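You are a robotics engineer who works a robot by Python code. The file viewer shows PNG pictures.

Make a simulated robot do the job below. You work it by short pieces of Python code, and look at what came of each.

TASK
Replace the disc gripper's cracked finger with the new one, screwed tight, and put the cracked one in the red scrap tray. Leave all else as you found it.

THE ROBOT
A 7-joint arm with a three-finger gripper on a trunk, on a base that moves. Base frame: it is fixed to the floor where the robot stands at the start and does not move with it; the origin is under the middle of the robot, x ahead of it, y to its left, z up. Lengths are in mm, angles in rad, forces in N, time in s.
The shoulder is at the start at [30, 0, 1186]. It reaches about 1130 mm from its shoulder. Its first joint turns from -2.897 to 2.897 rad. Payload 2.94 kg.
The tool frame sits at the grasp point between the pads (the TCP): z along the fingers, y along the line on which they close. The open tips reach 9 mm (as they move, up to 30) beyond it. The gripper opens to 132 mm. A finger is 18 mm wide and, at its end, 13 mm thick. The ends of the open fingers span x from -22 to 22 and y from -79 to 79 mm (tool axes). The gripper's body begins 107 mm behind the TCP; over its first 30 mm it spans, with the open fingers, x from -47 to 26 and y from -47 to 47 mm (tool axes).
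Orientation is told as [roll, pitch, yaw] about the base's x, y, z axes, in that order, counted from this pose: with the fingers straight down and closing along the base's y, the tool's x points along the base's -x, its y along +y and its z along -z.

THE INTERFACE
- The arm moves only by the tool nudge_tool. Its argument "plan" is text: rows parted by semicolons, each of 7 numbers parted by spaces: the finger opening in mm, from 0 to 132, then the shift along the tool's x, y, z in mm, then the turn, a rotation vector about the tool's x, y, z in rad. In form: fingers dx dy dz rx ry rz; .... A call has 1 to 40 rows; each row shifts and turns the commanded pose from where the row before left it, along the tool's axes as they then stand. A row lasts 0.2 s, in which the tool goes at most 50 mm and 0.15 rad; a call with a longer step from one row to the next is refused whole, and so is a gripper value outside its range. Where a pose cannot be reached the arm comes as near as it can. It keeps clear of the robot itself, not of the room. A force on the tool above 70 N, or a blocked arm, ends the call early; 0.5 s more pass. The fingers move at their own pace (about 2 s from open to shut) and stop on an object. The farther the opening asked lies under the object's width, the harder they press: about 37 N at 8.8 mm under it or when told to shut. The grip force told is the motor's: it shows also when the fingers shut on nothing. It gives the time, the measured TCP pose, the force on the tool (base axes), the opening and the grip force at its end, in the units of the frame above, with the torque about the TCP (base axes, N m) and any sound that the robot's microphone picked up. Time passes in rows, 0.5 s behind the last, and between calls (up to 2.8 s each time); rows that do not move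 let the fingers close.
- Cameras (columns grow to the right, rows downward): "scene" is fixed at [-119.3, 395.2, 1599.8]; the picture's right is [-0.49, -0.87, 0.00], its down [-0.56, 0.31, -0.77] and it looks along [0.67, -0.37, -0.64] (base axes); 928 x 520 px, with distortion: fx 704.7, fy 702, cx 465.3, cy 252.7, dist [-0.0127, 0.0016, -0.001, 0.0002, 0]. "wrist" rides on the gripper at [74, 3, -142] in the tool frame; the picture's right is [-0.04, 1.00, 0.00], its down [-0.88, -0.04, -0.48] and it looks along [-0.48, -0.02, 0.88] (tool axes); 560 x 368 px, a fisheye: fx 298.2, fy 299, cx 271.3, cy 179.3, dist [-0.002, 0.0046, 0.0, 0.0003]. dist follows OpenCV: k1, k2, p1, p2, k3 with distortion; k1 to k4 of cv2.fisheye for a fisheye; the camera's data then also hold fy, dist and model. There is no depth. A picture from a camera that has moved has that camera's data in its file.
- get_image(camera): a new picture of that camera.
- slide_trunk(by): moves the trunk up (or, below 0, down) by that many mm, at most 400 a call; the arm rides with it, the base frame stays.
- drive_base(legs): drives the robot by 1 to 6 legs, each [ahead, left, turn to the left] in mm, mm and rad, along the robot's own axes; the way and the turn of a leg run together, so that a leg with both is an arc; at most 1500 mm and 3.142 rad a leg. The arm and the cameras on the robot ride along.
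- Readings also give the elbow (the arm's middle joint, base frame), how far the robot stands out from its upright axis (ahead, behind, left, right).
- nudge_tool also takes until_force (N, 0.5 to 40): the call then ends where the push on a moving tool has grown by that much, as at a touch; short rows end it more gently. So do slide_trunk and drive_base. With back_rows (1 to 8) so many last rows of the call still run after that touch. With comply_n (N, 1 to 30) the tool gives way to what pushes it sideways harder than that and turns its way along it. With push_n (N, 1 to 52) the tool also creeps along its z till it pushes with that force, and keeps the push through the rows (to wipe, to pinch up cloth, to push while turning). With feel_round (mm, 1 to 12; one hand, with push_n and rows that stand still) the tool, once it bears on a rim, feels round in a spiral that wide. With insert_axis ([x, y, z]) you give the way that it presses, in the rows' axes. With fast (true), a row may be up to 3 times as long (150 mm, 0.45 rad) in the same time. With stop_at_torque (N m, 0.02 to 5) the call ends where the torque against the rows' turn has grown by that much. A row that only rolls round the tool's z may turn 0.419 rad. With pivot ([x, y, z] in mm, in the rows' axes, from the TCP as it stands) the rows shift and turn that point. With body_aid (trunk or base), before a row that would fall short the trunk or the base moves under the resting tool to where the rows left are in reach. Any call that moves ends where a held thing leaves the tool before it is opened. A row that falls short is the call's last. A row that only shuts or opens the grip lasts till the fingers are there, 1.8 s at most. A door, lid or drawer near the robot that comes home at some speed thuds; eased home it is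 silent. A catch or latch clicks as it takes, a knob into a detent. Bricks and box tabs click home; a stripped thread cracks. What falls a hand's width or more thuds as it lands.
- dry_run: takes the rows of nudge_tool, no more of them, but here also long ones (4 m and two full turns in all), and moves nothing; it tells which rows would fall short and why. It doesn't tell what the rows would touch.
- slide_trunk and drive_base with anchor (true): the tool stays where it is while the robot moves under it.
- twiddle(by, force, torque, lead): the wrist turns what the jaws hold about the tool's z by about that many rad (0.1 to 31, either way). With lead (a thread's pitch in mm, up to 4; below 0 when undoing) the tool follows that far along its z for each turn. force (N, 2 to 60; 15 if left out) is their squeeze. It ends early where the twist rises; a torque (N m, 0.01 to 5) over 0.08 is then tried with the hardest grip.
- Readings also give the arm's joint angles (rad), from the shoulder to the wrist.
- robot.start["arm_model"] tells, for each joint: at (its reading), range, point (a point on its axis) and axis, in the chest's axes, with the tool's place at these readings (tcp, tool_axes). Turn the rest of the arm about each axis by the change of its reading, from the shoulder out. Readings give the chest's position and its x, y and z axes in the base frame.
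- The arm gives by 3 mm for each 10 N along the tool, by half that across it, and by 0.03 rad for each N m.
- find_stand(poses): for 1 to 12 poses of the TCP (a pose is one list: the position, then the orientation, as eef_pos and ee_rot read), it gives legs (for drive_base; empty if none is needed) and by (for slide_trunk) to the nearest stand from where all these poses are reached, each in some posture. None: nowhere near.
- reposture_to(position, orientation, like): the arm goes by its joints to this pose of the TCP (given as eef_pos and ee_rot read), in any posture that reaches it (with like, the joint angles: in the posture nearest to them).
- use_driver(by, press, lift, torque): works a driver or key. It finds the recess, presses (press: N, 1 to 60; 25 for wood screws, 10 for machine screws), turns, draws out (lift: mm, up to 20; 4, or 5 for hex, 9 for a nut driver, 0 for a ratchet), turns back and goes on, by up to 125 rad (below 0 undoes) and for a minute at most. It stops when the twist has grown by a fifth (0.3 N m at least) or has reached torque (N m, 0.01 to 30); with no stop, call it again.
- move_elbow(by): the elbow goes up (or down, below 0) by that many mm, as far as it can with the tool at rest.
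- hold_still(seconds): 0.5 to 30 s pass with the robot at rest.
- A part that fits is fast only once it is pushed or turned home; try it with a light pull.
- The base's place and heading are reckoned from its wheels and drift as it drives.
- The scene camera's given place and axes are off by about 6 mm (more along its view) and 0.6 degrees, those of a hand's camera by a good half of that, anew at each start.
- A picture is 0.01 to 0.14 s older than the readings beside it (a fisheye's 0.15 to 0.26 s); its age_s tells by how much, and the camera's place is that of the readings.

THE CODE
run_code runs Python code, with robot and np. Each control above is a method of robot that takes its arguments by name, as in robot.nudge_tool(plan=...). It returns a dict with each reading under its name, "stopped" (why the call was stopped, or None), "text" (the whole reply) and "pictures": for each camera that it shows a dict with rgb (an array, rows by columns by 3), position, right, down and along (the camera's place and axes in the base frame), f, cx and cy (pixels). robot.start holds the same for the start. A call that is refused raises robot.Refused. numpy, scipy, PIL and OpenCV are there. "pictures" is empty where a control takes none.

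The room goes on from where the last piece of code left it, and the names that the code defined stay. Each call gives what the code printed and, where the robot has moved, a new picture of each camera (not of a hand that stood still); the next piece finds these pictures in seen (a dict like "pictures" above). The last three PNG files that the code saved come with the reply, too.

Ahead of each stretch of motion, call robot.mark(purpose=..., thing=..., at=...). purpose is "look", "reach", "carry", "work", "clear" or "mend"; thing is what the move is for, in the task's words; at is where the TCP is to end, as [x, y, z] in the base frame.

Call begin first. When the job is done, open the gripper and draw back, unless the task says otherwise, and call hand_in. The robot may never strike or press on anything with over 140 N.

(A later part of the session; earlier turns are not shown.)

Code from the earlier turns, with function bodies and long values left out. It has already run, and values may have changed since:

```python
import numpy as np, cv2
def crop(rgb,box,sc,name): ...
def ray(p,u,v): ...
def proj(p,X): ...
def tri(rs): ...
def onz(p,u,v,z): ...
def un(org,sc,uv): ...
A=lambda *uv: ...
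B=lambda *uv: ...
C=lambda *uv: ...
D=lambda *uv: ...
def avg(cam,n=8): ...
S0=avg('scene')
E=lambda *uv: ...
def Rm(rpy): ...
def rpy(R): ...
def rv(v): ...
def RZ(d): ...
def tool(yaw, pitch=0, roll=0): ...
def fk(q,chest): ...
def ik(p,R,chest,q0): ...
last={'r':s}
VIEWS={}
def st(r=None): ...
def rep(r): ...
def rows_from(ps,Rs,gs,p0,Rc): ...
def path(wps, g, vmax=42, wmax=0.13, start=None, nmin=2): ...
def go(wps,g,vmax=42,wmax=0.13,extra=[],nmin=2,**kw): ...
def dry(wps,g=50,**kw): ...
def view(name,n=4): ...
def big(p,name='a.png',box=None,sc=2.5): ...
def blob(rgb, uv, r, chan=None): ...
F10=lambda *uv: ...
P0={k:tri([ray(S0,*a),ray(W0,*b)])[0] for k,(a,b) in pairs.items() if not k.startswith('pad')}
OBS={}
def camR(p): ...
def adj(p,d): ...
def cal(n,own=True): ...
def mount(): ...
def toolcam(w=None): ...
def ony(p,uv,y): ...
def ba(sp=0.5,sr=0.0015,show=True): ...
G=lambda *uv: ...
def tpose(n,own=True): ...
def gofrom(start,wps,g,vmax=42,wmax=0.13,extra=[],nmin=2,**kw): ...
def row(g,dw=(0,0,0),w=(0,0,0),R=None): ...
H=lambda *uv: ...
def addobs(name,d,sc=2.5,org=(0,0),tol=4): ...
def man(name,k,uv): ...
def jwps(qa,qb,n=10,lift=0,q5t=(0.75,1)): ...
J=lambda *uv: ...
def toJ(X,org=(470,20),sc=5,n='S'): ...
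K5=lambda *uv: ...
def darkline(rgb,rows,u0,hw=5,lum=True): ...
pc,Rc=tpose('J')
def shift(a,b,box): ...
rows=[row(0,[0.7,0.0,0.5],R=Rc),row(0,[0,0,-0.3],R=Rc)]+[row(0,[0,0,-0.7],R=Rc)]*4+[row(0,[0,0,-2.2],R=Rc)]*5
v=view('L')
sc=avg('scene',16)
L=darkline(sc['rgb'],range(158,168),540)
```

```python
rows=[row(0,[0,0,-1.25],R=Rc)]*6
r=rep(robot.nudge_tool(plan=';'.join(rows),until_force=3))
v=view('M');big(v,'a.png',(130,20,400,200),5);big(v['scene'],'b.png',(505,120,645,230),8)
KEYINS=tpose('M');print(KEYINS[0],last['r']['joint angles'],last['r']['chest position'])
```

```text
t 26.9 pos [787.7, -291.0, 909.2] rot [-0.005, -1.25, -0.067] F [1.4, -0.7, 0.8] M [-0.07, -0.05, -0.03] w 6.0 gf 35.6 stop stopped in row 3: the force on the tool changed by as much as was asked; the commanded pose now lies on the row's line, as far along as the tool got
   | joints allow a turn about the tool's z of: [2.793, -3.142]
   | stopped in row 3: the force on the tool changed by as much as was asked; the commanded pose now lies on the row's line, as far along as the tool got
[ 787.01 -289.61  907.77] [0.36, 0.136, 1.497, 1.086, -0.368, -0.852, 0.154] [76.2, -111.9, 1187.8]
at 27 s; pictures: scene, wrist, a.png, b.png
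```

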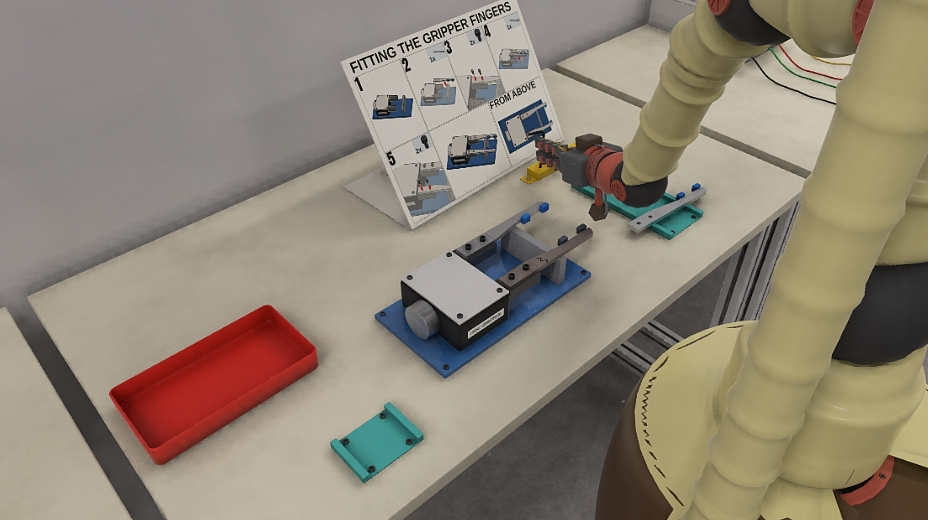

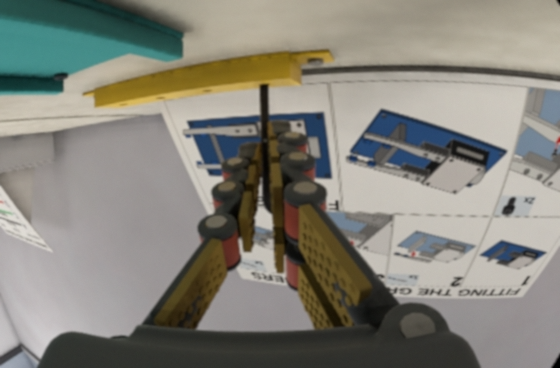

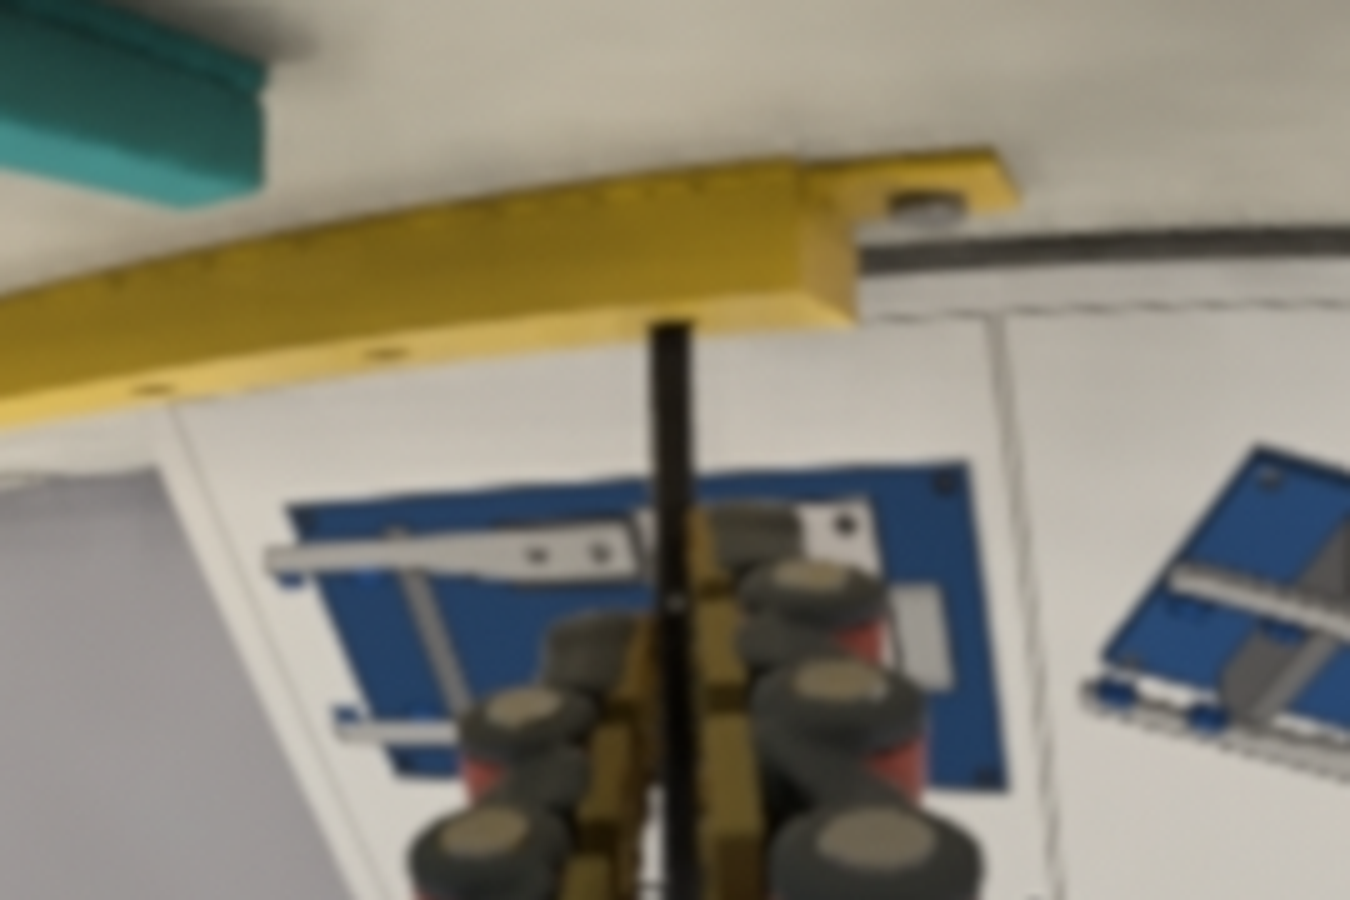

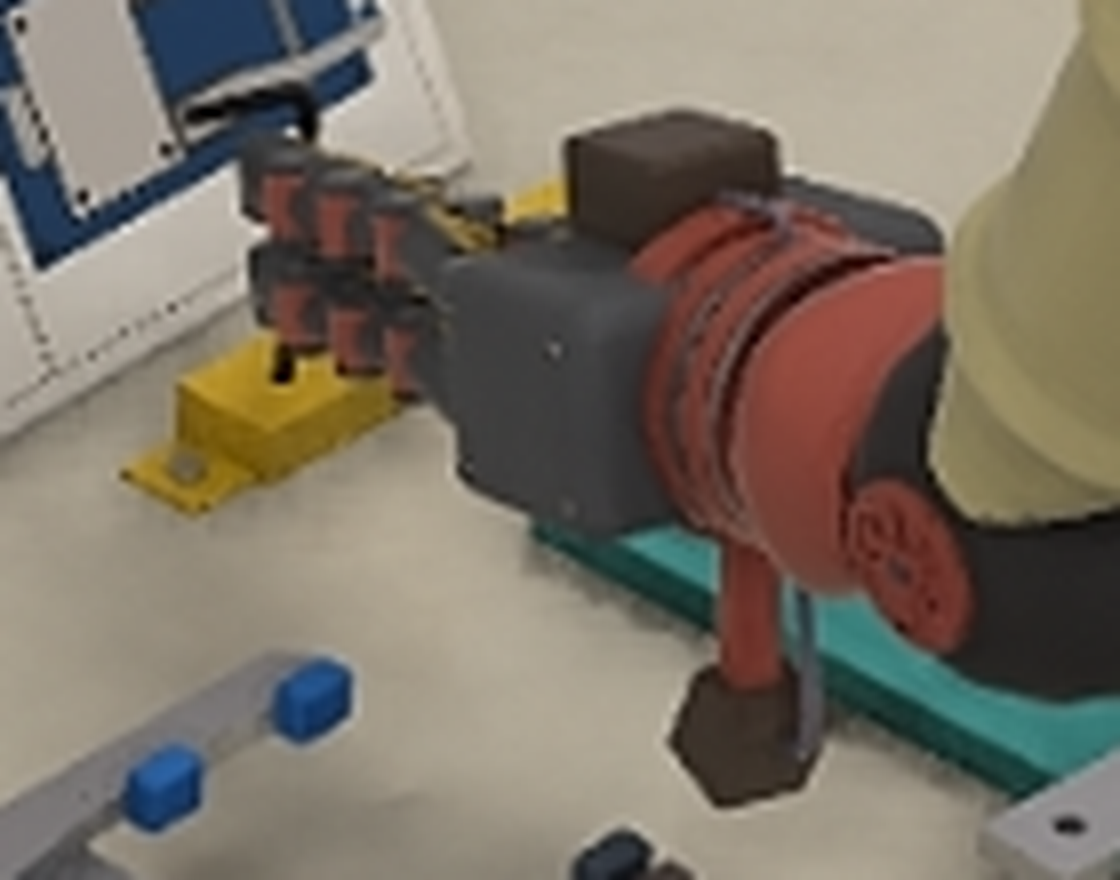

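```python
pc,Rc=st();qn=np.array(last['r']['joint angles']);CH=np.array(last['r']['chest position'])
QINS=qn.copy()
pa=pc-Rc[:,2]*28;qa,_=ik(pa,Rc,CH,qn)
Rv=tool(86);pv=np.array([812,-271,985.]);qb,e=ik(pv,Rv,CH,np.array([0.22,0.6,0.4,1.1,0,1,-1.7]));print(qa,qb,e)
def jpath(qa,qb,pa,pb,n,q5t,lift=0,pull=0):
    out=[];ea=pa-fk(qa,CH)[0];eb=pb-fk(qb,CH)[0]
    for t in np.linspace(0,1,n+1)[1:]:
        q=qa+(qb-qa)*t;q[4]=qa[4]+(qb[4]-qa[4])*np.clip((t-q5t[0])/(q5t[1]-q5t[0]),0,1)
        p,R,_=fk(q,CH);out.append((p,R,q))
    return out
# keep the wrist in the arm's plane where it straightens
def planar(p,pitch,rollz):
    az=np.degrees(np.arctan2(p[1]-CH[1],p[0]-CH[0]-27));return tool(az,pitch)@rv([0,0,np.radians(rollz)])
wp=[(pa,Rc)]
for p,pt,rz in [([748,-286,945],-66,-4),([745,-282,975],-54,-20),([755,-278,998],-38,-45),([775,-275,1005],-22,-70),([797,-272,998],-8,-90)]:
    wp.append((np.array(p,float),planar(p,pt,rz)))
wp.append((pv,Rv))
q=qn
for p,R in wp:
    q,e=ik(p,R,CH,q);print(p,'tips',p+R[:,2]*30,'cam',p+R@[100,3,-145],q,round(e,1))
dry(wp,30)
```

```text
[ 0.38  0.07  1.52  1.16 -0.38 -0.88  0.15] [ 0.22  0.67  0.4   1.06  0.    1.01 -1.72] 0.00014024893747878047
[ 761.2  -289.08  918.03] tips [ 789.59 -291.14  908.57] cam [ 592.71 -274.04  868.85] [ 0.38  0.07  1.52  1.16 -0.38 -0.88  0.15] 0.0
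[ 748. -286.  945.] tips [ 774.46 -293.14  932.8 ] cam [ 579.82 -244.72  912.65] [ 0.27 -0.07  1.47  1.31 -0.   -0.71 -0.07] 0.0
[ 745. -282.  975.] tips [ 768.46 -288.22  957.37] cam [ 569.59 -267.98  983.38] [ 0.26 -0.16  1.34  1.38 -0.01 -0.36 -0.34] 0.0
[ 755. -278.  998.] tips [ 772.9  -282.56  974.36] cam [ 595.94 -308.25 1067.42] [ 0.25 -0.1   1.19  1.3   0.02  0.1  -0.81] 0.0
[ 775. -275. 1005.] tips [ 785.92 -277.65  977.18] cam [ 666.93 -344.41 1125.57] [ 0.24  0.1   1.01  1.13  0.    0.52 -1.23] 0.0
[ 797. -272.  998.] tips [ 801.07 -272.94  968.29] cam [ 751.96 -364.23 1141.17] [ 0.23  0.36  0.83  0.93  0.    0.88 -1.57] 0.0
[ 812. -271.  985.] tips [ 812. -271.  955.] cam [ 802.03 -370.55 1130.  ] [ 0.22  0.55  0.71  0.8   0.    1.08 -1.72] 0.0
would fall short: row 12, 14, 16, 18 (row 12: the arm can't take that pose from this posture; short by 6.0 mm and 0.14 rad; another posture of the arm reaches the last pose; with body_aid the robot looks for a place from which the rows are in reach)
at 27 s; pictures: scene, wrist
```

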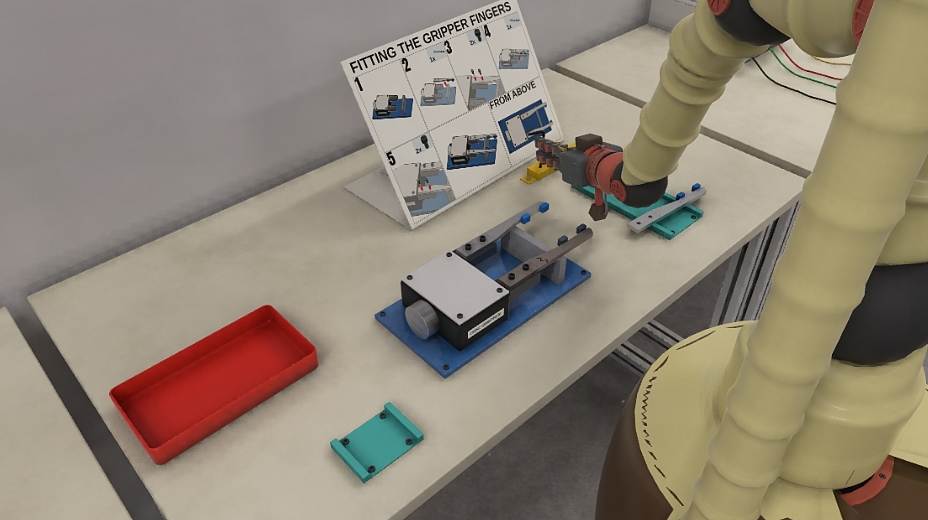

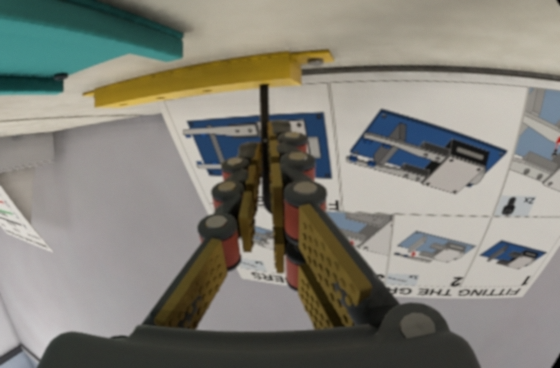

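```python
def variant(L,pvv=pv):
    wp=[(pa,Rc)]+[(np.array(p,float),planar(p,pt,rz)) for p,pt,rz in L]+[(pvv,Rv)];return wp
V={'a':[([748,-286,945],-66,0),([745,-282,975],-54,0),([755,-278,998],-38,-10),([775,-275,1005],-22,-40),([797,-272,998],-8,-80)],
'b':[([748,-286,945],-66,-4),([735,-282,965],-54,-20),([730,-278,978],-38,-45),([750,-275,985],-22,-70),([785,-272,988],-8,-90)],
'c':[([755,-286,955],-66,-4),([765,-282,990],-54,-20),([780,-278,1010],-38,-45),([795,-275,1015],-22,-70),([805,-272,1000],-8,-90)],
'd':[([748,-286,945],-66,-10),([745,-282,975],-54,-40),([755,-278,998],-38,-70),([775,-275,1005],-22,-90),([797,-272,998],-8,-98)]}
for k,L in V.items():
    rows=path(variant(L),30);print(k,len(rows),robot.dry_run(plan=';'.join(rows))['text'][:150])
rows=path(wp,30);p,R=st();q=qn
for i,rw in enumerate(rows):
    x=np.array(rw.split(),float);p=p+R@x[1:4];R=R@rv(x[4:]);q,e=ik(p,R,CH,q);print(i+1,p,q)
```

```text
a 22 would fall short: row 10, 12, 16, 17, 21 (row 10: the arm can't take that pose from this posture; short by 5.0 mm and 0.122 rad; another posture of th
b 20 would fall short: row 12, 14, 15, 16, 17, 19 (row 12: the arm can't take that pose from this posture; short by 3.0 mm and 0.07 rad; another posture of
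c 20 would fall short: row 13, 14, 16 (row 13: joint 5 at its end (1 is at the shoulder); short by 4.0 mm and 0.122 rad; another posture of the arm reaches
d 21 would fall short: row 14, 15, 16, 17, 18, 19, 20, 21 (row 14: the arm can't take that pose from this posture; short by 3.0 mm and 0.052 rad; another p
1 [ 775.68 -290.24  912.24] [ 0.37  0.11  1.51  1.11 -0.37 -0.86  0.15]
2 [ 760.54 -288.98  918.69] [ 0.37  0.06  1.52  1.16 -0.37 -0.87  0.15]
3 [ 752.46 -287.5   930.76] [ 0.33 -0.02  1.52  1.23 -0.22 -0.79  0.06]
4 [ 747.84 -285.87  946.06] [ 0.27 -0.09  1.48  1.3  -0.01 -0.7  -0.07]
5 [ 745.98 -284.07  960.2 ] [ 0.27 -0.14  1.43  1.34 -0.03 -0.55 -0.17]
6 [ 745.07 -282.5   971.69] [ 0.27 -0.16  1.38  1.37 -0.02 -0.41 -0.29]
7 [ 745.49 -281.17  980.36] [ 0.27 -0.17  1.33  1.37 -0.06 -0.28 -0.38]
8 [ 747.81 -280.01  987.9 ] [ 0.27 -0.15  1.27  1.37 -0.15 -0.16 -0.4 ]
9 [ 751.29 -278.95  993.99] [ 0.26 -0.07  1.11  1.42 -0.29 -0.07 -0.39]
10 [ 755.08 -277.98  998.07] [ 0.25 -0.06  1.12  1.35  0.03  0.08 -0.82]
11 [ 759.49 -277.11 1000.91] [ 0.26 -0.03  1.09  1.3   0.09  0.2  -1.  ]
12 [ 764.99 -276.33 1003.26] [ 0.25  0.02  1.04  1.25  0.06  0.32 -1.1 ]
13 [ 771.11 -275.53 1004.72] [ 0.25  0.08  0.99  1.2   0.03  0.44 -1.18]
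14 [ 777.45 -274.64 1004.86] [ 0.24  0.15  0.94  1.14  0.01  0.56 -1.28]
15 [ 784.22 -273.59 1003.28] [ 0.24  0.23  0.89  1.08  0.02  0.68 -1.4 ]
16 [ 791.77 -272.55 1000.34] [ 0.23  0.32  0.83  1.01  0.01  0.8  -1.51]
17 [ 798.75 -271.85  997.04] [ 0.23  0.4   0.78  0.95  0.    0.9  -1.6 ]
18 [ 804.95 -271.4   991.94] [ 0.23  0.47  0.73  0.89  0.    0.99 -1.66]
19 [ 809.53 -271.13  987.45] [ 0.22  0.53  0.7   0.85  0.    1.05 -1.7 ]
20 [ 812. -271.  985.] [ 0.22  0.56  0.68  0.83  0.    1.08 -1.72]
at 27 s; pictures: scene, wrist
```

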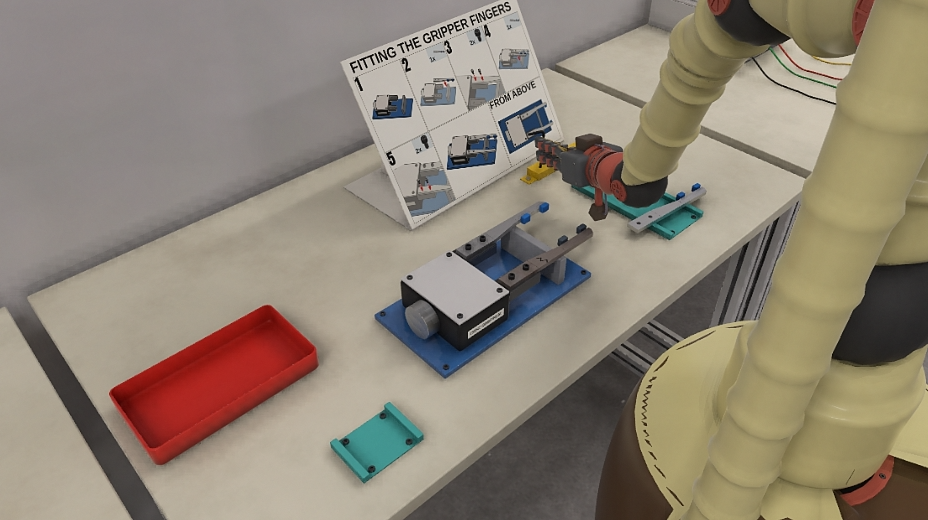

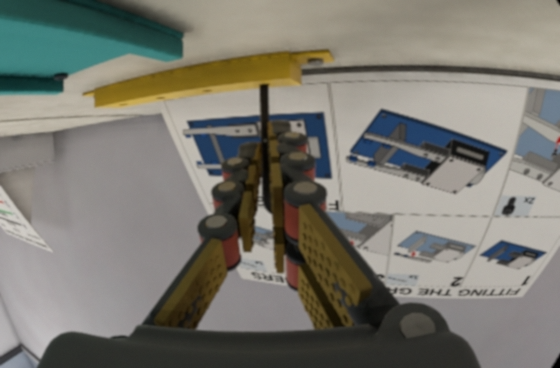

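```python
def planar(p,pitch,rollz,daz=0):
    az=np.degrees(np.arctan2(p[1]-CH[1],p[0]-CH[0]-27));return tool(az,pitch)@rv([np.radians(daz),0,0])@rv([0,0,np.radians(rollz)])
base=np.array([[748,-286,945,-66,-4],[745,-282,975,-54,-20],[755,-278,998,-38,-45],[775,-275,1005,-22,-70],[797,-272,998,-8,-90]],float)
from scipy.interpolate import PchipInterpolator
fine=PchipInterpolator(np.arange(5),base)(np.linspace(0,4,17))
for wm in (0.13,):
  for daz in (-1.5,-1,-.6,-.3,0,.3,.6,1,1.5):
    wp=[(pa,Rc)]+[(x[:3],planar(x[:3],x[3],x[4],daz)) for x in fine]+[(pv,Rv)]
    print(daz,robot.dry_run(plan=';'.join(path(wp,30,wmax=wm)))['text'][:130])
```

```text
-1.5 would fall short: row 12, 14, 15, 16, 17, 18, 19 (row 12: the arm can't take that pose from this posture; short by 6.0 mm and 0.14
-1 would fall short: row 12, 14, 15, 16, 18 (row 12: the arm can't take that pose from this posture; short by 6.0 mm and 0.14 rad; an
-0.6 would fall short: row 12, 14, 15 (row 12: the arm can't take that pose from this posture; short by 6.0 mm and 0.14 rad; another po
-0.3 would fall short: row 12, 14, 15, 18 (row 12: the arm can't take that pose from this posture; short by 6.0 mm and 0.14 rad; anothe
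0 every row is in reach
0.3 every row is in reach
0.6 every row is in reach
1 would fall short: row 12, 13, 14, 15, 16, 17 (row 12: the arm can't take that pose from this posture; short by 2.0 mm and 0.052 ra
1.5 would fall short: row 13, 14, 15, 16, 17, 18, 19, 20, 21 (row 13: the arm can't take that pose from this posture; short by 6.0 mm
at 27 s; pictures: scene, wrist
```

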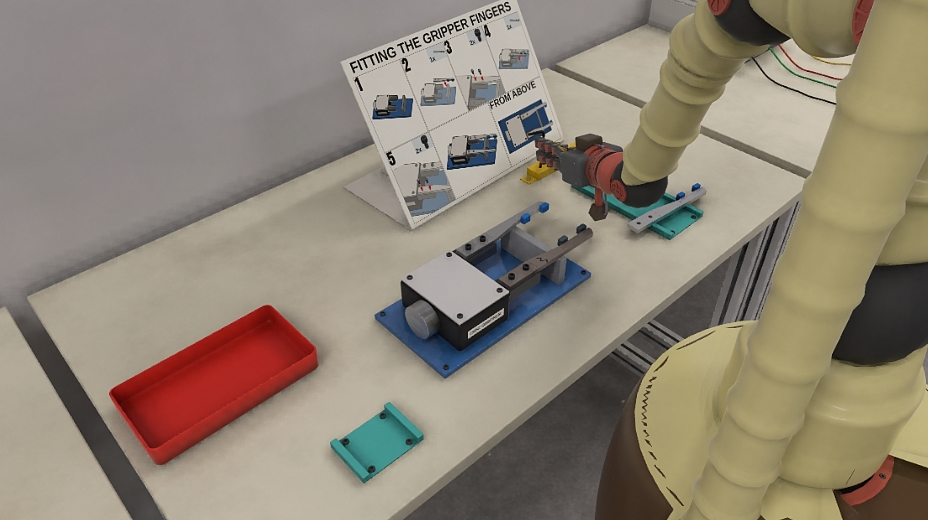

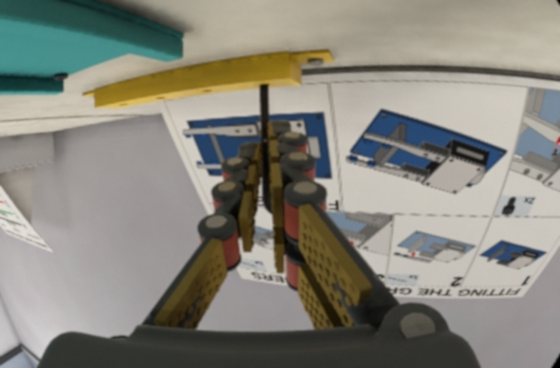

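```python
wp=[(pa,Rc)]+[(x[:3],planar(x[:3],x[3],x[4],0.3)) for x in fine]+[(pv,Rv)]
robot.mark(purpose='reach',thing='hex key',at=list(pv))
plan=[row(28)]+path(wp,28)
print(robot.dry_run(plan=';'.join(plan))['text'])
r=rep(robot.nudge_tool(plan=';'.join(plan)));print(r['joint angles'])
v=view('N');big(v,'a.png',(130,20,400,260),4.5);big(v['scene'],'b.png',(495,90,605,195),9)
```

```text
every row is in reach
t 32.3 pos [811.1, -271.5, 984.1] rot [0.004, 0.0, 1.508] F [-0.3, -1.0, -0.4] M [0.01, 0.0, 0.02] w 28.0 gf 0.1 stop None
   | joints allow a turn about the tool's z of: [4.712, -1.222]
[0.223, 0.532, 0.691, 0.845, 0.002, 1.07, -1.73]
at 32 s; pictures: scene, wrist, a.png, b.png
```

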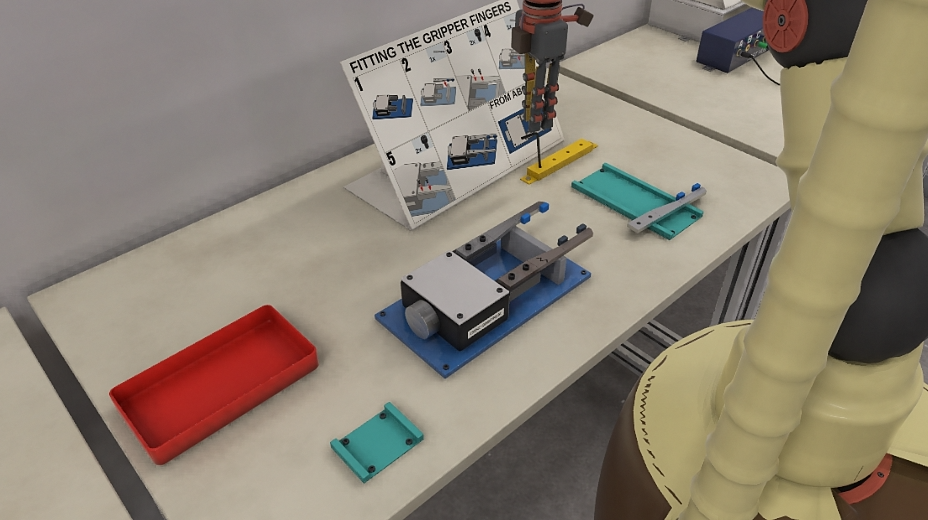

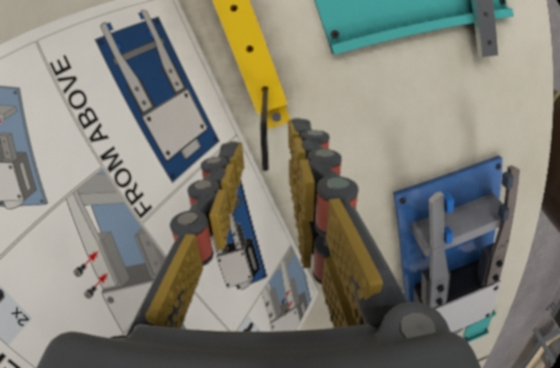

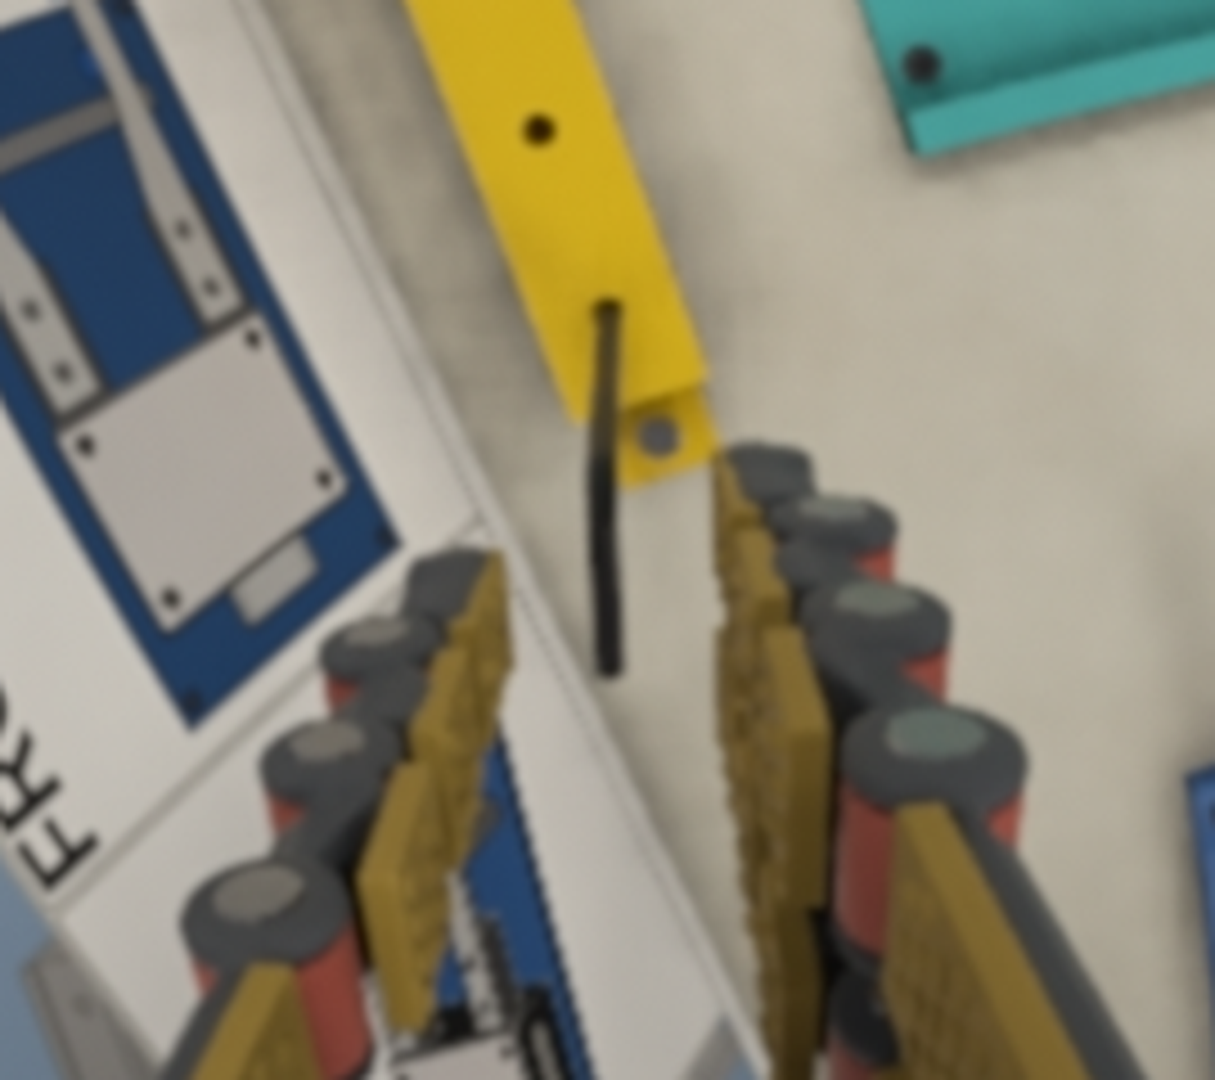

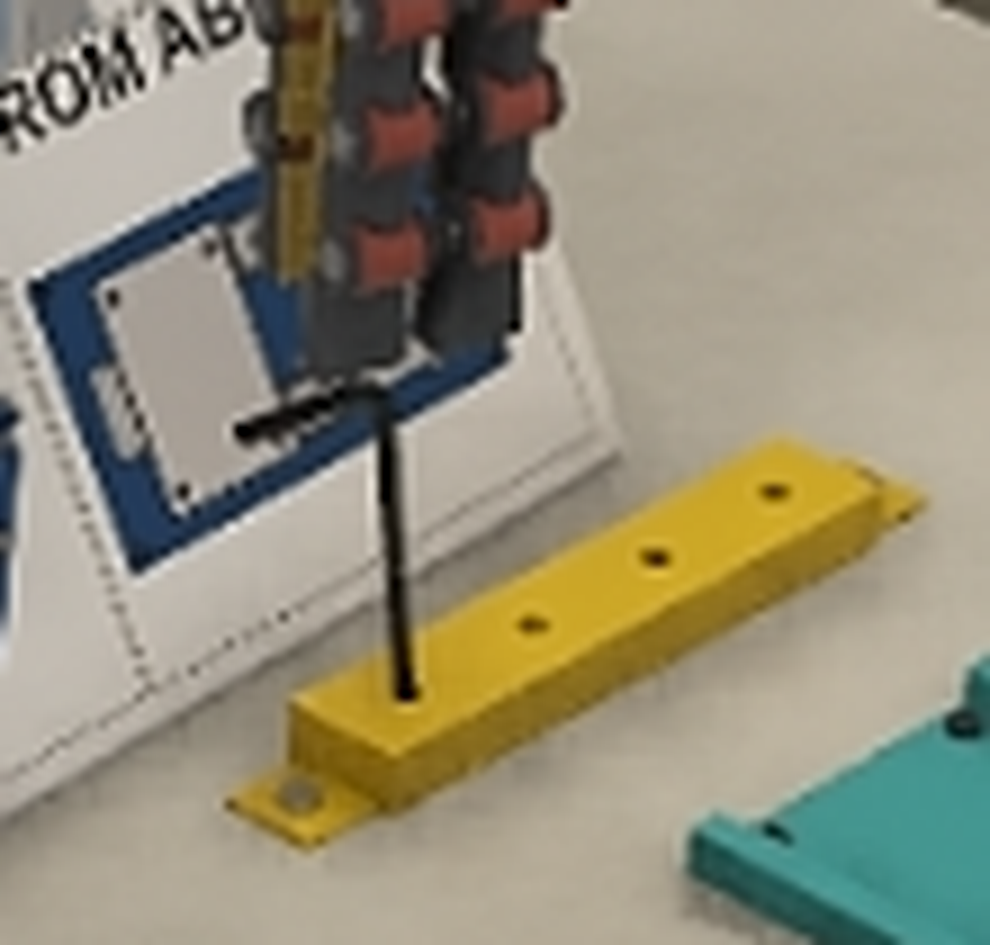

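```python
addobs('N',dict(y2=(539,130),r4=(922,66)),4.5,(130,20));addobs('N',dict(y3=(234,8),nh1=(489,41),nh2=(484,13),o2=(439,290)),1)
man('N','y3',blob(np.pad(v['rgb'],((10,0),(0,0),(0,0)),'edge'),(234,18),3.3)-[0,10])
ba(0.7,0.003,show=['y1','y2','y3','y4','s1','s2','nh1','nh2'])
sc=avg('scene',16);L=darkline(sc['rgb'],range(142,165),538,4);print(L[:,0])
N45=lambda *uv:un((130,20),4.5,uv);S9=lambda *uv:un((495,90),9,uv)
def plane(p,uv1,uv2):
    o,a=ray(p,*uv1);_,b=ray(p,*uv2);n=np.cross(a,b);return o,n/np.linalg.norm(n)
c=np.polyfit(L[:,1],L[:,0],1)
o1,n1=plane(cal('S'),(np.polyval(c,140),140),(np.polyval(c,166),166))
print(tri([ray(cal('S'),*S9(238,436)),ray(cal('N'),*N45(609,673))]))
Lw=darkline(v['rgb'],range(92,170,4),264,6);print(Lw.T)
Stip=tri([ray(cal('S'),*S9(238,436)),ray(cal('N'),*N45(609,673))])[0]
o2,n2=plane(cal('N'),N45(608,312),N45(600,470));ax=np.cross(n1,n2);ax*=np.sign(ax[2])/np.linalg.norm(ax);print('axis',ax,np.degrees(np.arccos(ax[2])))
Xh=np.linalg.solve(np.array([n1,n2,[0,0,1]]),[n1@o1,n2@o2,P0['y1'][2]]);print(Xh,P0['y1'],'along',(Stip-Xh)@ax,'short',Stip-Xh-ax*((Stip-Xh)@ax))
```

```text
miss N y3 (234.0, 8.0) None
w [ 4.01 -0.38  2.04] [-1.38 -1.96 -3.8 ] sd [0.48 0.5  0.62] [2.21 2.29 1.55] 
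s [ 4.41  1.38 18.35] [ 3.07 -0.65  4.26]
pads [[-0.7, 0.5], [-0.4, 1.0], [-0.6, 0.2], [0.1, -0.2], [0.4, -0.3], [0.2, -0.8], [-0.4, 0.2], [0.7, -0.6], [0.9, 0.8]] [ 8.48 29.21]
A rms 0.24 {'r4': [-0.1, 1.0]} [ 1.42 -0.82 -1.02] [-2.01  5.53 -4.04]
B rms 0.15 {} [ 0.3  -0.14  0.8 ] [ 0.81  0.58 -0.52]
C rms 0.14 {} [-0.63  0.31  0.49] [-4.55 -1.28  2.15]
D rms 0.16 {} [-0.14  0.31 -1.15] [ 0.37 -1.28 -2.28]
E rms 0.04 {} [ 0.52 -0.34  0.43] [ 2.54 -0.07  0.42]
F rms 0.15 {} [ 0.28  0.83 -0.12] [-1.12 -0.13 -0.56]
G rms 0.05 {} [-0.19 -0.46 -0.32] [ 8.36 -0.5  -0.63]
I rms 0.04 {} [-0.07 -0.71 -0.09] [2.67 0.04 1.1 ]
N rms 0.15 {} [-1.33  0.06 -1.04] [-1.15 -1.8  -0.62]
S rms 0.21 {'r4': [-1.0, 0.4]}
nh1 [ 577.78 -334.09  858.8 ] [0.76 0.68 0.94]
nh2 [ 582.68 -363.5   858.42] [0.79 0.72 0.94]
s1 [521.03 -41.34 909.85] [0.57 0.5  0.97]
s2 [527.94 -70.5  909.62] [0.58 0.51 0.95]
y1 [ 811.07 -289.9   855.29] [1.04 0.63 0.99]
y2 [ 820.72 -328.79  855.06] [0.96 0.68 1.  ]
y3 [ 829.9  -367.43  855.09] [0.99 0.75 1.03]
y4 [ 838.69 -406.08  855.27] [1.12 0.86 1.06]
[537.67 537.73 537.74 537.77 537.93 538.   538.04 538.22 538.32 538.31 538.41 538.33 538.48 538.55 538.48 538.61 538.81 538.83 538.92 539.01 539.2
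 539.2  539.33]
(array([ 814.79, -246.  ,  928.42]), [0.1, 0.1])
[[264.65 264.53 264.37 264.18 263.89 263.58 263.47 263.44 263.32 263.35 263.41 263.41 263.47 263.63 263.99 264.31 264.51 264.66 264.7  264.81]
 [ 92.    96.   100.   104.   108.   112.   116.   120.   124.   128.   132.   136.   140.   144.   148.   152.   156.   160.   164.   168.  ]
 [  5.37   5.24   5.38   5.29   5.56   5.68   5.95   5.9    6.1    6.25   6.06   5.95   6.04   6.19   6.15   6.16   6.01   5.9    5.91   5.71]]
axis [0.01 0.14 0.99] 8.06105135378009
[ 811.63 -289.47  855.29] [ 811.07 -289.9   855.29] along 78.5235475349368 short [ 2.41 32.49 -4.61]
at 32 s; pictures: none, as the robot has not moved
```

```python
OBS.pop(('S','r4'),None);OBS.pop(('A','r4'),None);ba(0.7,0.003,show=['y1','y2','y3','y4','s1','s2','nh1','nh2'])
o1,n1=plane(cal('S'),(np.polyval(c,140),140),(np.polyval(c,166),166));o2,n2=plane(cal('N'),N45(608,312),N45(600,470));ax=np.cross(n1,n2);ax*=np.sign(ax[2])/np.linalg.norm(ax)
Stip=tri([ray(cal('S'),*S9(238,436)),ray(cal('N'),*N45(609,673))])[0]
Xh=np.linalg.solve(np.array([n1,n2,[0,0,1]]),[n1@o1,n2@o2,P0['y1'][2]]);al=(Stip-Xh)@ax;Bc=Xh+ax*al;sd=(Stip-Bc)/np.linalg.norm(Stip-Bc);print(ax,Xh,Bc,sd,al)
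Rg=np.array([sd,np.cross(-ax,sd),-ax]).T;pg=Bc-Rg@[-7,0,14.5];print(pg,rpy(Rg))
pc,Rc=tpose('N');print(pc)
ph=pg+ax*26
def rollrows(start,p1,R1,g,n,mid=None):
    # long roll: rows with a pure roll may be large, mixed ones may not
    return path([((start[0]+p1)/2,mid),(p1,R1)],g,start=start,wmax=0.134)
plan=rollrows((pc,Rc),ph,Rg,28,0,tool(-4,0,0));print(len(plan),robot.dry_run(plan=';'.join(plan))['text'])
```

```text
w [ 3.97 -0.41  2.05] [-1.53 -1.77 -3.7 ] sd [0.47 0.5  0.62] [2.21 2.29 1.55] 
s [ 4.12  1.72 18.4 ] [ 3.42 -0.33  4.22]
pads [[-0.7, 0.5], [-0.4, 1.0], [-0.6, 0.2], [0.1, -0.3], [0.4, -0.3], [0.2, -0.8], [-0.4, 0.2], [0.7, -0.6], [0.9, 0.8]] [ 8.49 29.21]
A rms 0.15 {} [ 1.41 -0.86 -0.95] [-1.91  5.56 -4.1 ]
B rms 0.14 {} [ 0.31 -0.16  0.73] [ 0.8   0.36 -0.54]
C rms 0.14 {} [-0.64  0.31  0.49] [-4.57 -1.31  2.19]
D rms 0.16 {} [-0.15  0.31 -1.15] [ 0.35 -1.3  -2.23]
E rms 0.04 {} [ 0.52 -0.34  0.43] [ 2.52 -0.09  0.46]
F rms 0.15 {} [ 0.27  0.84 -0.12] [-1.14 -0.14 -0.54]
G rms 0.05 {} [-0.2  -0.46 -0.33] [ 8.4  -0.62 -0.61]
I rms 0.04 {} [-0.06 -0.65 -0.09] [ 2.47 -0.11  1.02]
N rms 0.15 {} [-1.56  0.04 -0.97] [-1.1  -1.29 -0.57]
S rms 0.15 {}
nh1 [ 577.76 -334.13  858.81] [0.78 0.68 0.93]
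nh2 [ 582.68 -363.57  858.42] [0.81 0.72 0.93]
s1 [521.   -41.36 909.89] [0.57 0.5  0.97]
s2 [527.91 -70.52 909.66] [0.58 0.52 0.95]
y1 [ 810.91 -289.91  855.45] [1.06 0.63 0.98]
y2 [ 820.75 -328.82  855.15] [0.98 0.68 0.98]
y3 [ 829.92 -367.44  855.19] [1.02 0.75 1.01]
y4 [ 838.57 -406.04  855.42] [1.14 0.86 1.04]
[0.01 0.14 0.99] [ 811.67 -289.64  855.45] [ 812.48 -278.67  933.13] [ 0.07  0.99 -0.14] 78.45951223388275
[ 813.13 -269.73  946.51] [-0.   -0.14 -1.64]
[ 811.09 -269.74  983.87]
27 every row is in reach
at 32 s; pictures: scene, wrist
```

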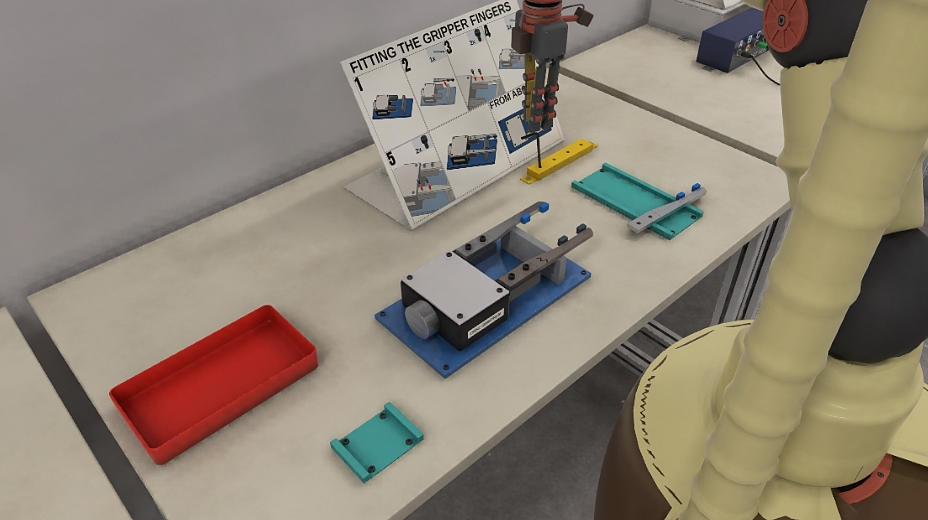

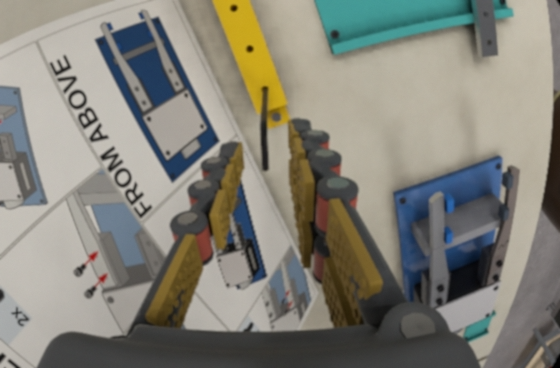

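```python
robot.mark(purpose='reach',thing='hex key',at=list(pg))
r=rep(robot.nudge_tool(plan=';'.join(plan)));print(r['joint angles'])
v=view('O');big(v,'a.png',(130,60,400,300),4.5);big(v['scene'],'b.png',(495,90,605,195),9)
```

```text
t 38.6 pos [813.6, -268.0, 973.0] rot [0.001, -0.141, -1.645] F [-1.4, 0.7, 1.1] M [0.03, 0.05, 0.02] w 28.0 gf 0.1 stop None
   | joints allow a turn about the tool's z of: [1.396, -4.538]
[0.166, 0.541, 0.684, 0.876, -0.161, 1.025, 1.56]
at 39 s; pictures: scene, wrist, a.png, b.png
```

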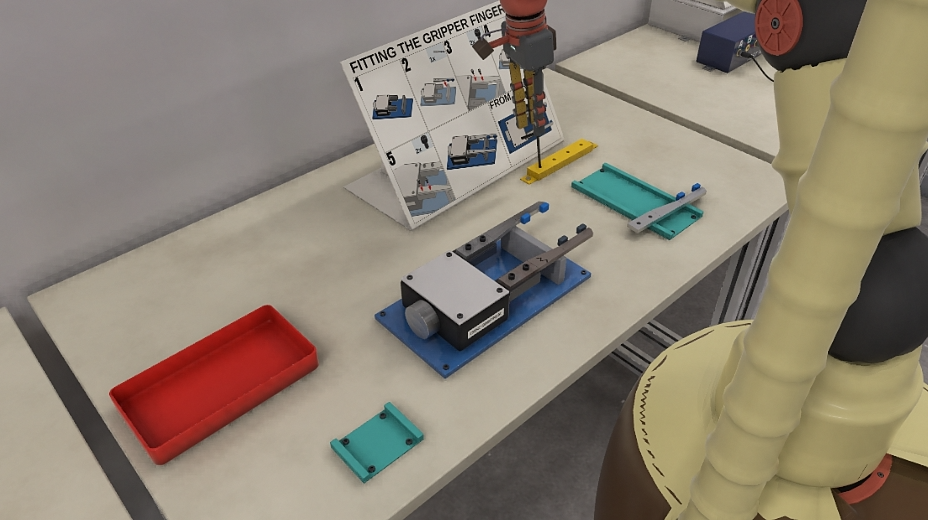

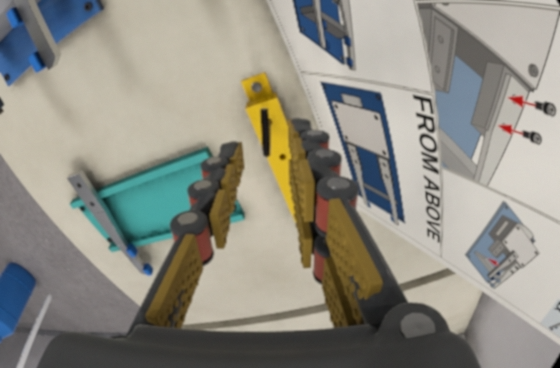

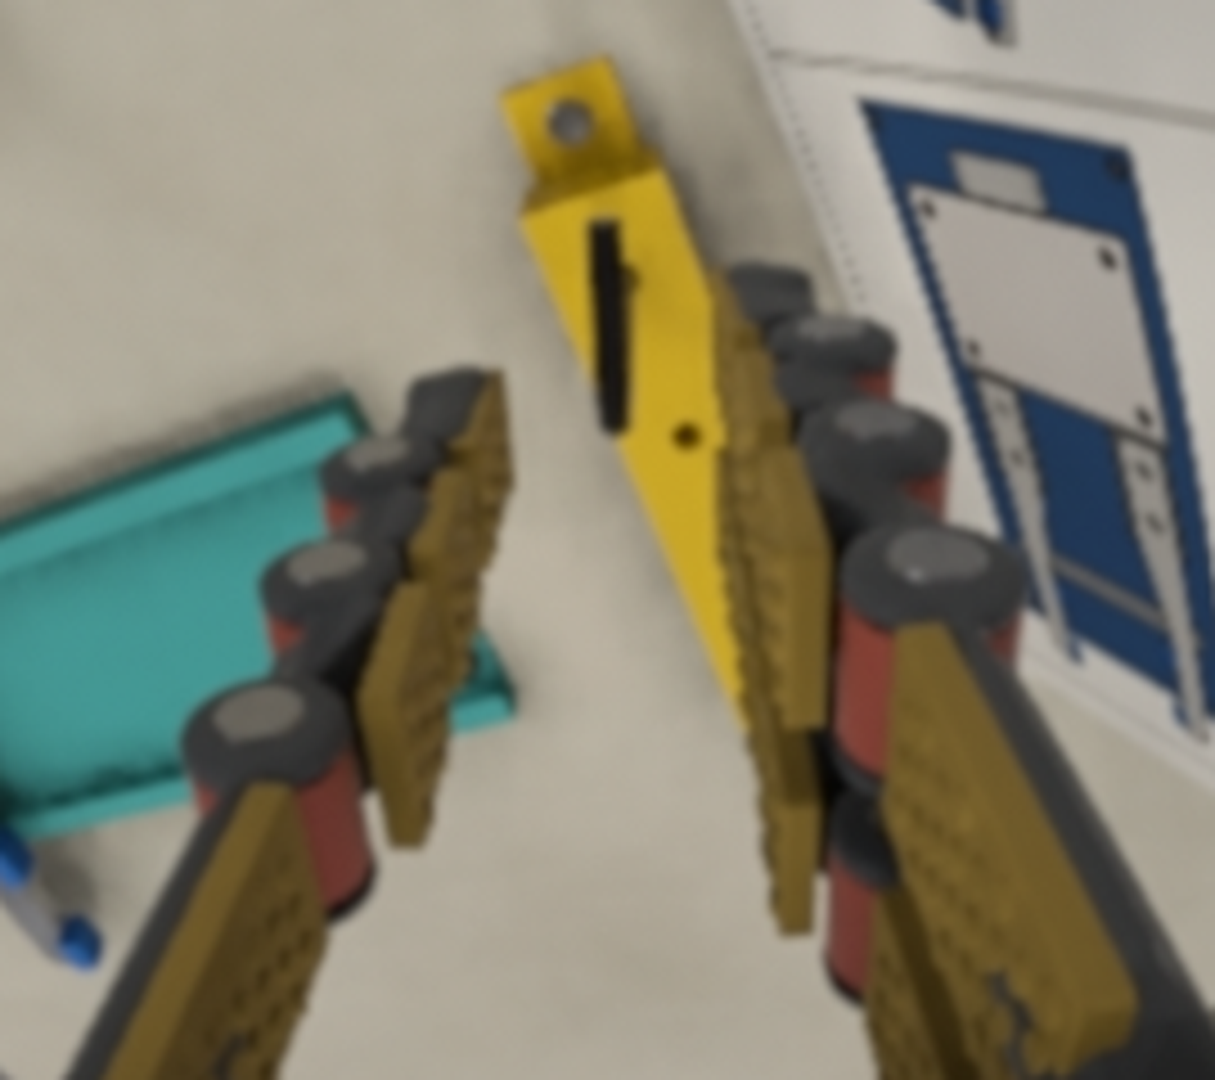

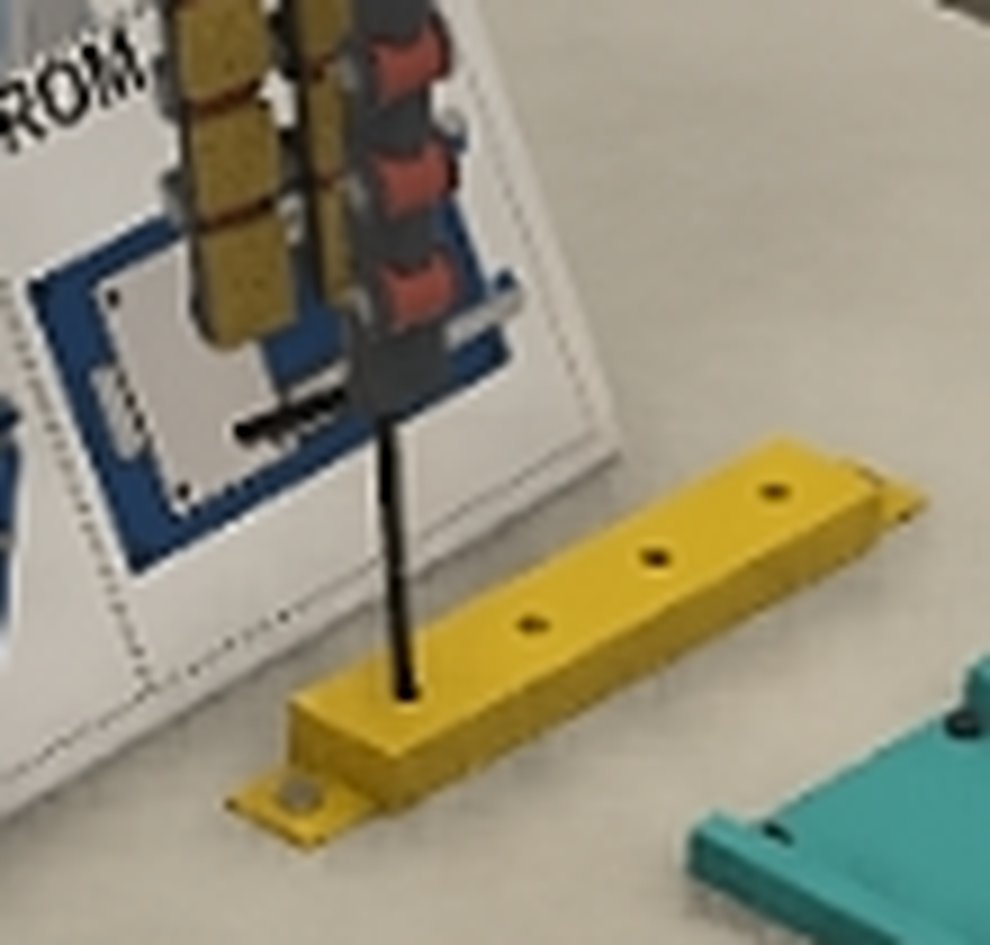

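```python
O45=lambda *uv:un((130,60),4.5,uv)
addobs('O',dict(y2=(686,436)),4.5,(130,60));addobs('O',dict(nh1=(78.5,180),nh2=(86,193)),1)
P0['g1']=onz(cal('S'),*S9(299,795),840);man('S','g1',S9(299,795));man('N','g1',N45(658,436));man('O','g1',O45(570,121))
P0['st']=Stip;man('S','st',S9(238,436));man('N','st',N45(609,673));man('O','st',O45(604,224))
ba(0.7,0.003,show=['y1','y2','y3','y4','s1','s2','nh1','nh2','st','g1'])
pc,Rc=tpose('O')
o1,n1=plane(cal('S'),(np.polyval(c,140),140),(np.polyval(c,166),166));o2,n2=plane(cal('N'),N45(608,312),N45(600,470));ax=np.cross(n1,n2);ax*=np.sign(ax[2])/np.linalg.norm(ax)
Stip=P0['st'];Xh=np.linalg.solve(np.array([n1,n2,[0,0,1]]),[n1@o1,n2@o2,P0['y1'][2]]);al=(Stip-Xh)@ax;Bc=Xh+ax*al
for nm,X in(('st',Stip),('bend',Bc),('hole',Xh)):print(nm,Rc.T@(X-pc),toJ(X,(130,60),4.5,'O'))
```

```text
miss O nh1 (78.5, 180.0) [ 78.65 184.98]
miss O nh2 (86.0, 193.0) None
w [ 4.18 -0.66  1.67] [-2.87 -3.06 -2.91] sd [0.38 0.48 0.61] [2.03 1.8  1.45] 
s [ 3.61  2.1  18.45] [4.02 0.5  5.36]
pads [[-0.9, 0.6], [-0.6, 1.1], [-0.7, 0.2], [-0.0, -0.3], [0.6, -0.0], [0.5, -0.6], [-0.5, 0.3], [0.8, -0.5], [1.0, 0.8]] [ 8.41 29.34]
A rms 0.15 {} [ 1.27 -1.16 -1.16] [-0.82  6.32 -3.86]
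B rms 0.15 {} [ 0.03 -0.08  0.86] [ 1.62  0.96 -0.13]
C rms 0.14 {} [-0.63  0.29  0.43] [-4.69 -1.11  2.62]
D rms 0.16 {} [-0.13  0.37 -1.17] [ 0.15 -1.25 -1.89]
E rms 0.04 {} [ 0.54 -0.27  0.41] [ 2.27 -0.08  0.79]
F rms 0.15 {} [ 0.29  0.92 -0.15] [-1.3  -0.08 -0.38]
G rms 0.05 {} [-0.22 -0.44 -0.27] [ 8.48 -0.65 -0.28]
I rms 0.04 {} [-0.36 -0.34 -0.11] [ 1.44 -1.23  0.1 ]
N rms 0.14 {} [-0.86 -0.11 -1.28] [-0.56 -1.37 -0.87]
O rms 0.07 {} [ 0.37 -1.96 -0.34] [ 1.09 -0.32 -0.04]
S rms 0.16 {}
g1 [ 803.94 -260.01  843.69] [0.67 0.61 0.92]
nh1 [ 577.18 -334.31  859.17] [0.65 0.61 0.86]
nh2 [ 582.07 -363.76  858.77] [0.67 0.65 0.87]
s1 [520.73 -41.48 910.27] [0.53 0.49 0.9 ]
s2 [527.61 -70.64 910.04] [0.53 0.5  0.89]
st [ 814.06 -246.94  929.63] [0.58 0.58 0.82]
y1 [ 810.25 -290.36  855.95] [0.86 0.62 0.88]
y2 [ 820.08 -329.23  855.63] [0.71 0.66 0.87]
y3 [ 829.2  -367.87  855.69] [0.74 0.72 0.9 ]
y4 [ 837.8  -406.5   855.91] [0.91 0.82 0.94]
st [25.95 -0.12 38.91] [[604.3  223.45]]
bend [-6.59 -0.01 38.86] [[616.26 438.99]]
hole [ -6.71  -0.23 117.89] [[622.83 277.61]]
at 39 s; pictures: none, as the robot has not moved
```

```python
plan=['22 0.2 0 6 0 0 0','18 0.1 0 10 0 0 0','16 0 0 6 0 0 0','14 0 0 2.4 0 0 0','14 0 0 0 0 0 0','0 0 0 0 0 0 0','0 0 0 0 0 0 0']
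r=rep(robot.nudge_tool(plan=';'.join(plan)))
v=view('P');big(v,'a.png',(170,50,360,240),6);big(v['scene'],'b.png',(495,90,605,195),9)
```

```text
t 40.6 pos [812.8, -270.9, 950.3] rot [0.002, -0.143, -1.646] F [-0.7, -0.1, -0.1] M [0.02, -0.02, -0.01] w 4.8 gf 35.7 stop None
   | mean force: [0.22, -0.05, -0.1]
   | joints allow a turn about the tool's z of: [1.396, -4.538]
at 41 s; pictures: scene, wrist, a.png, b.png
```

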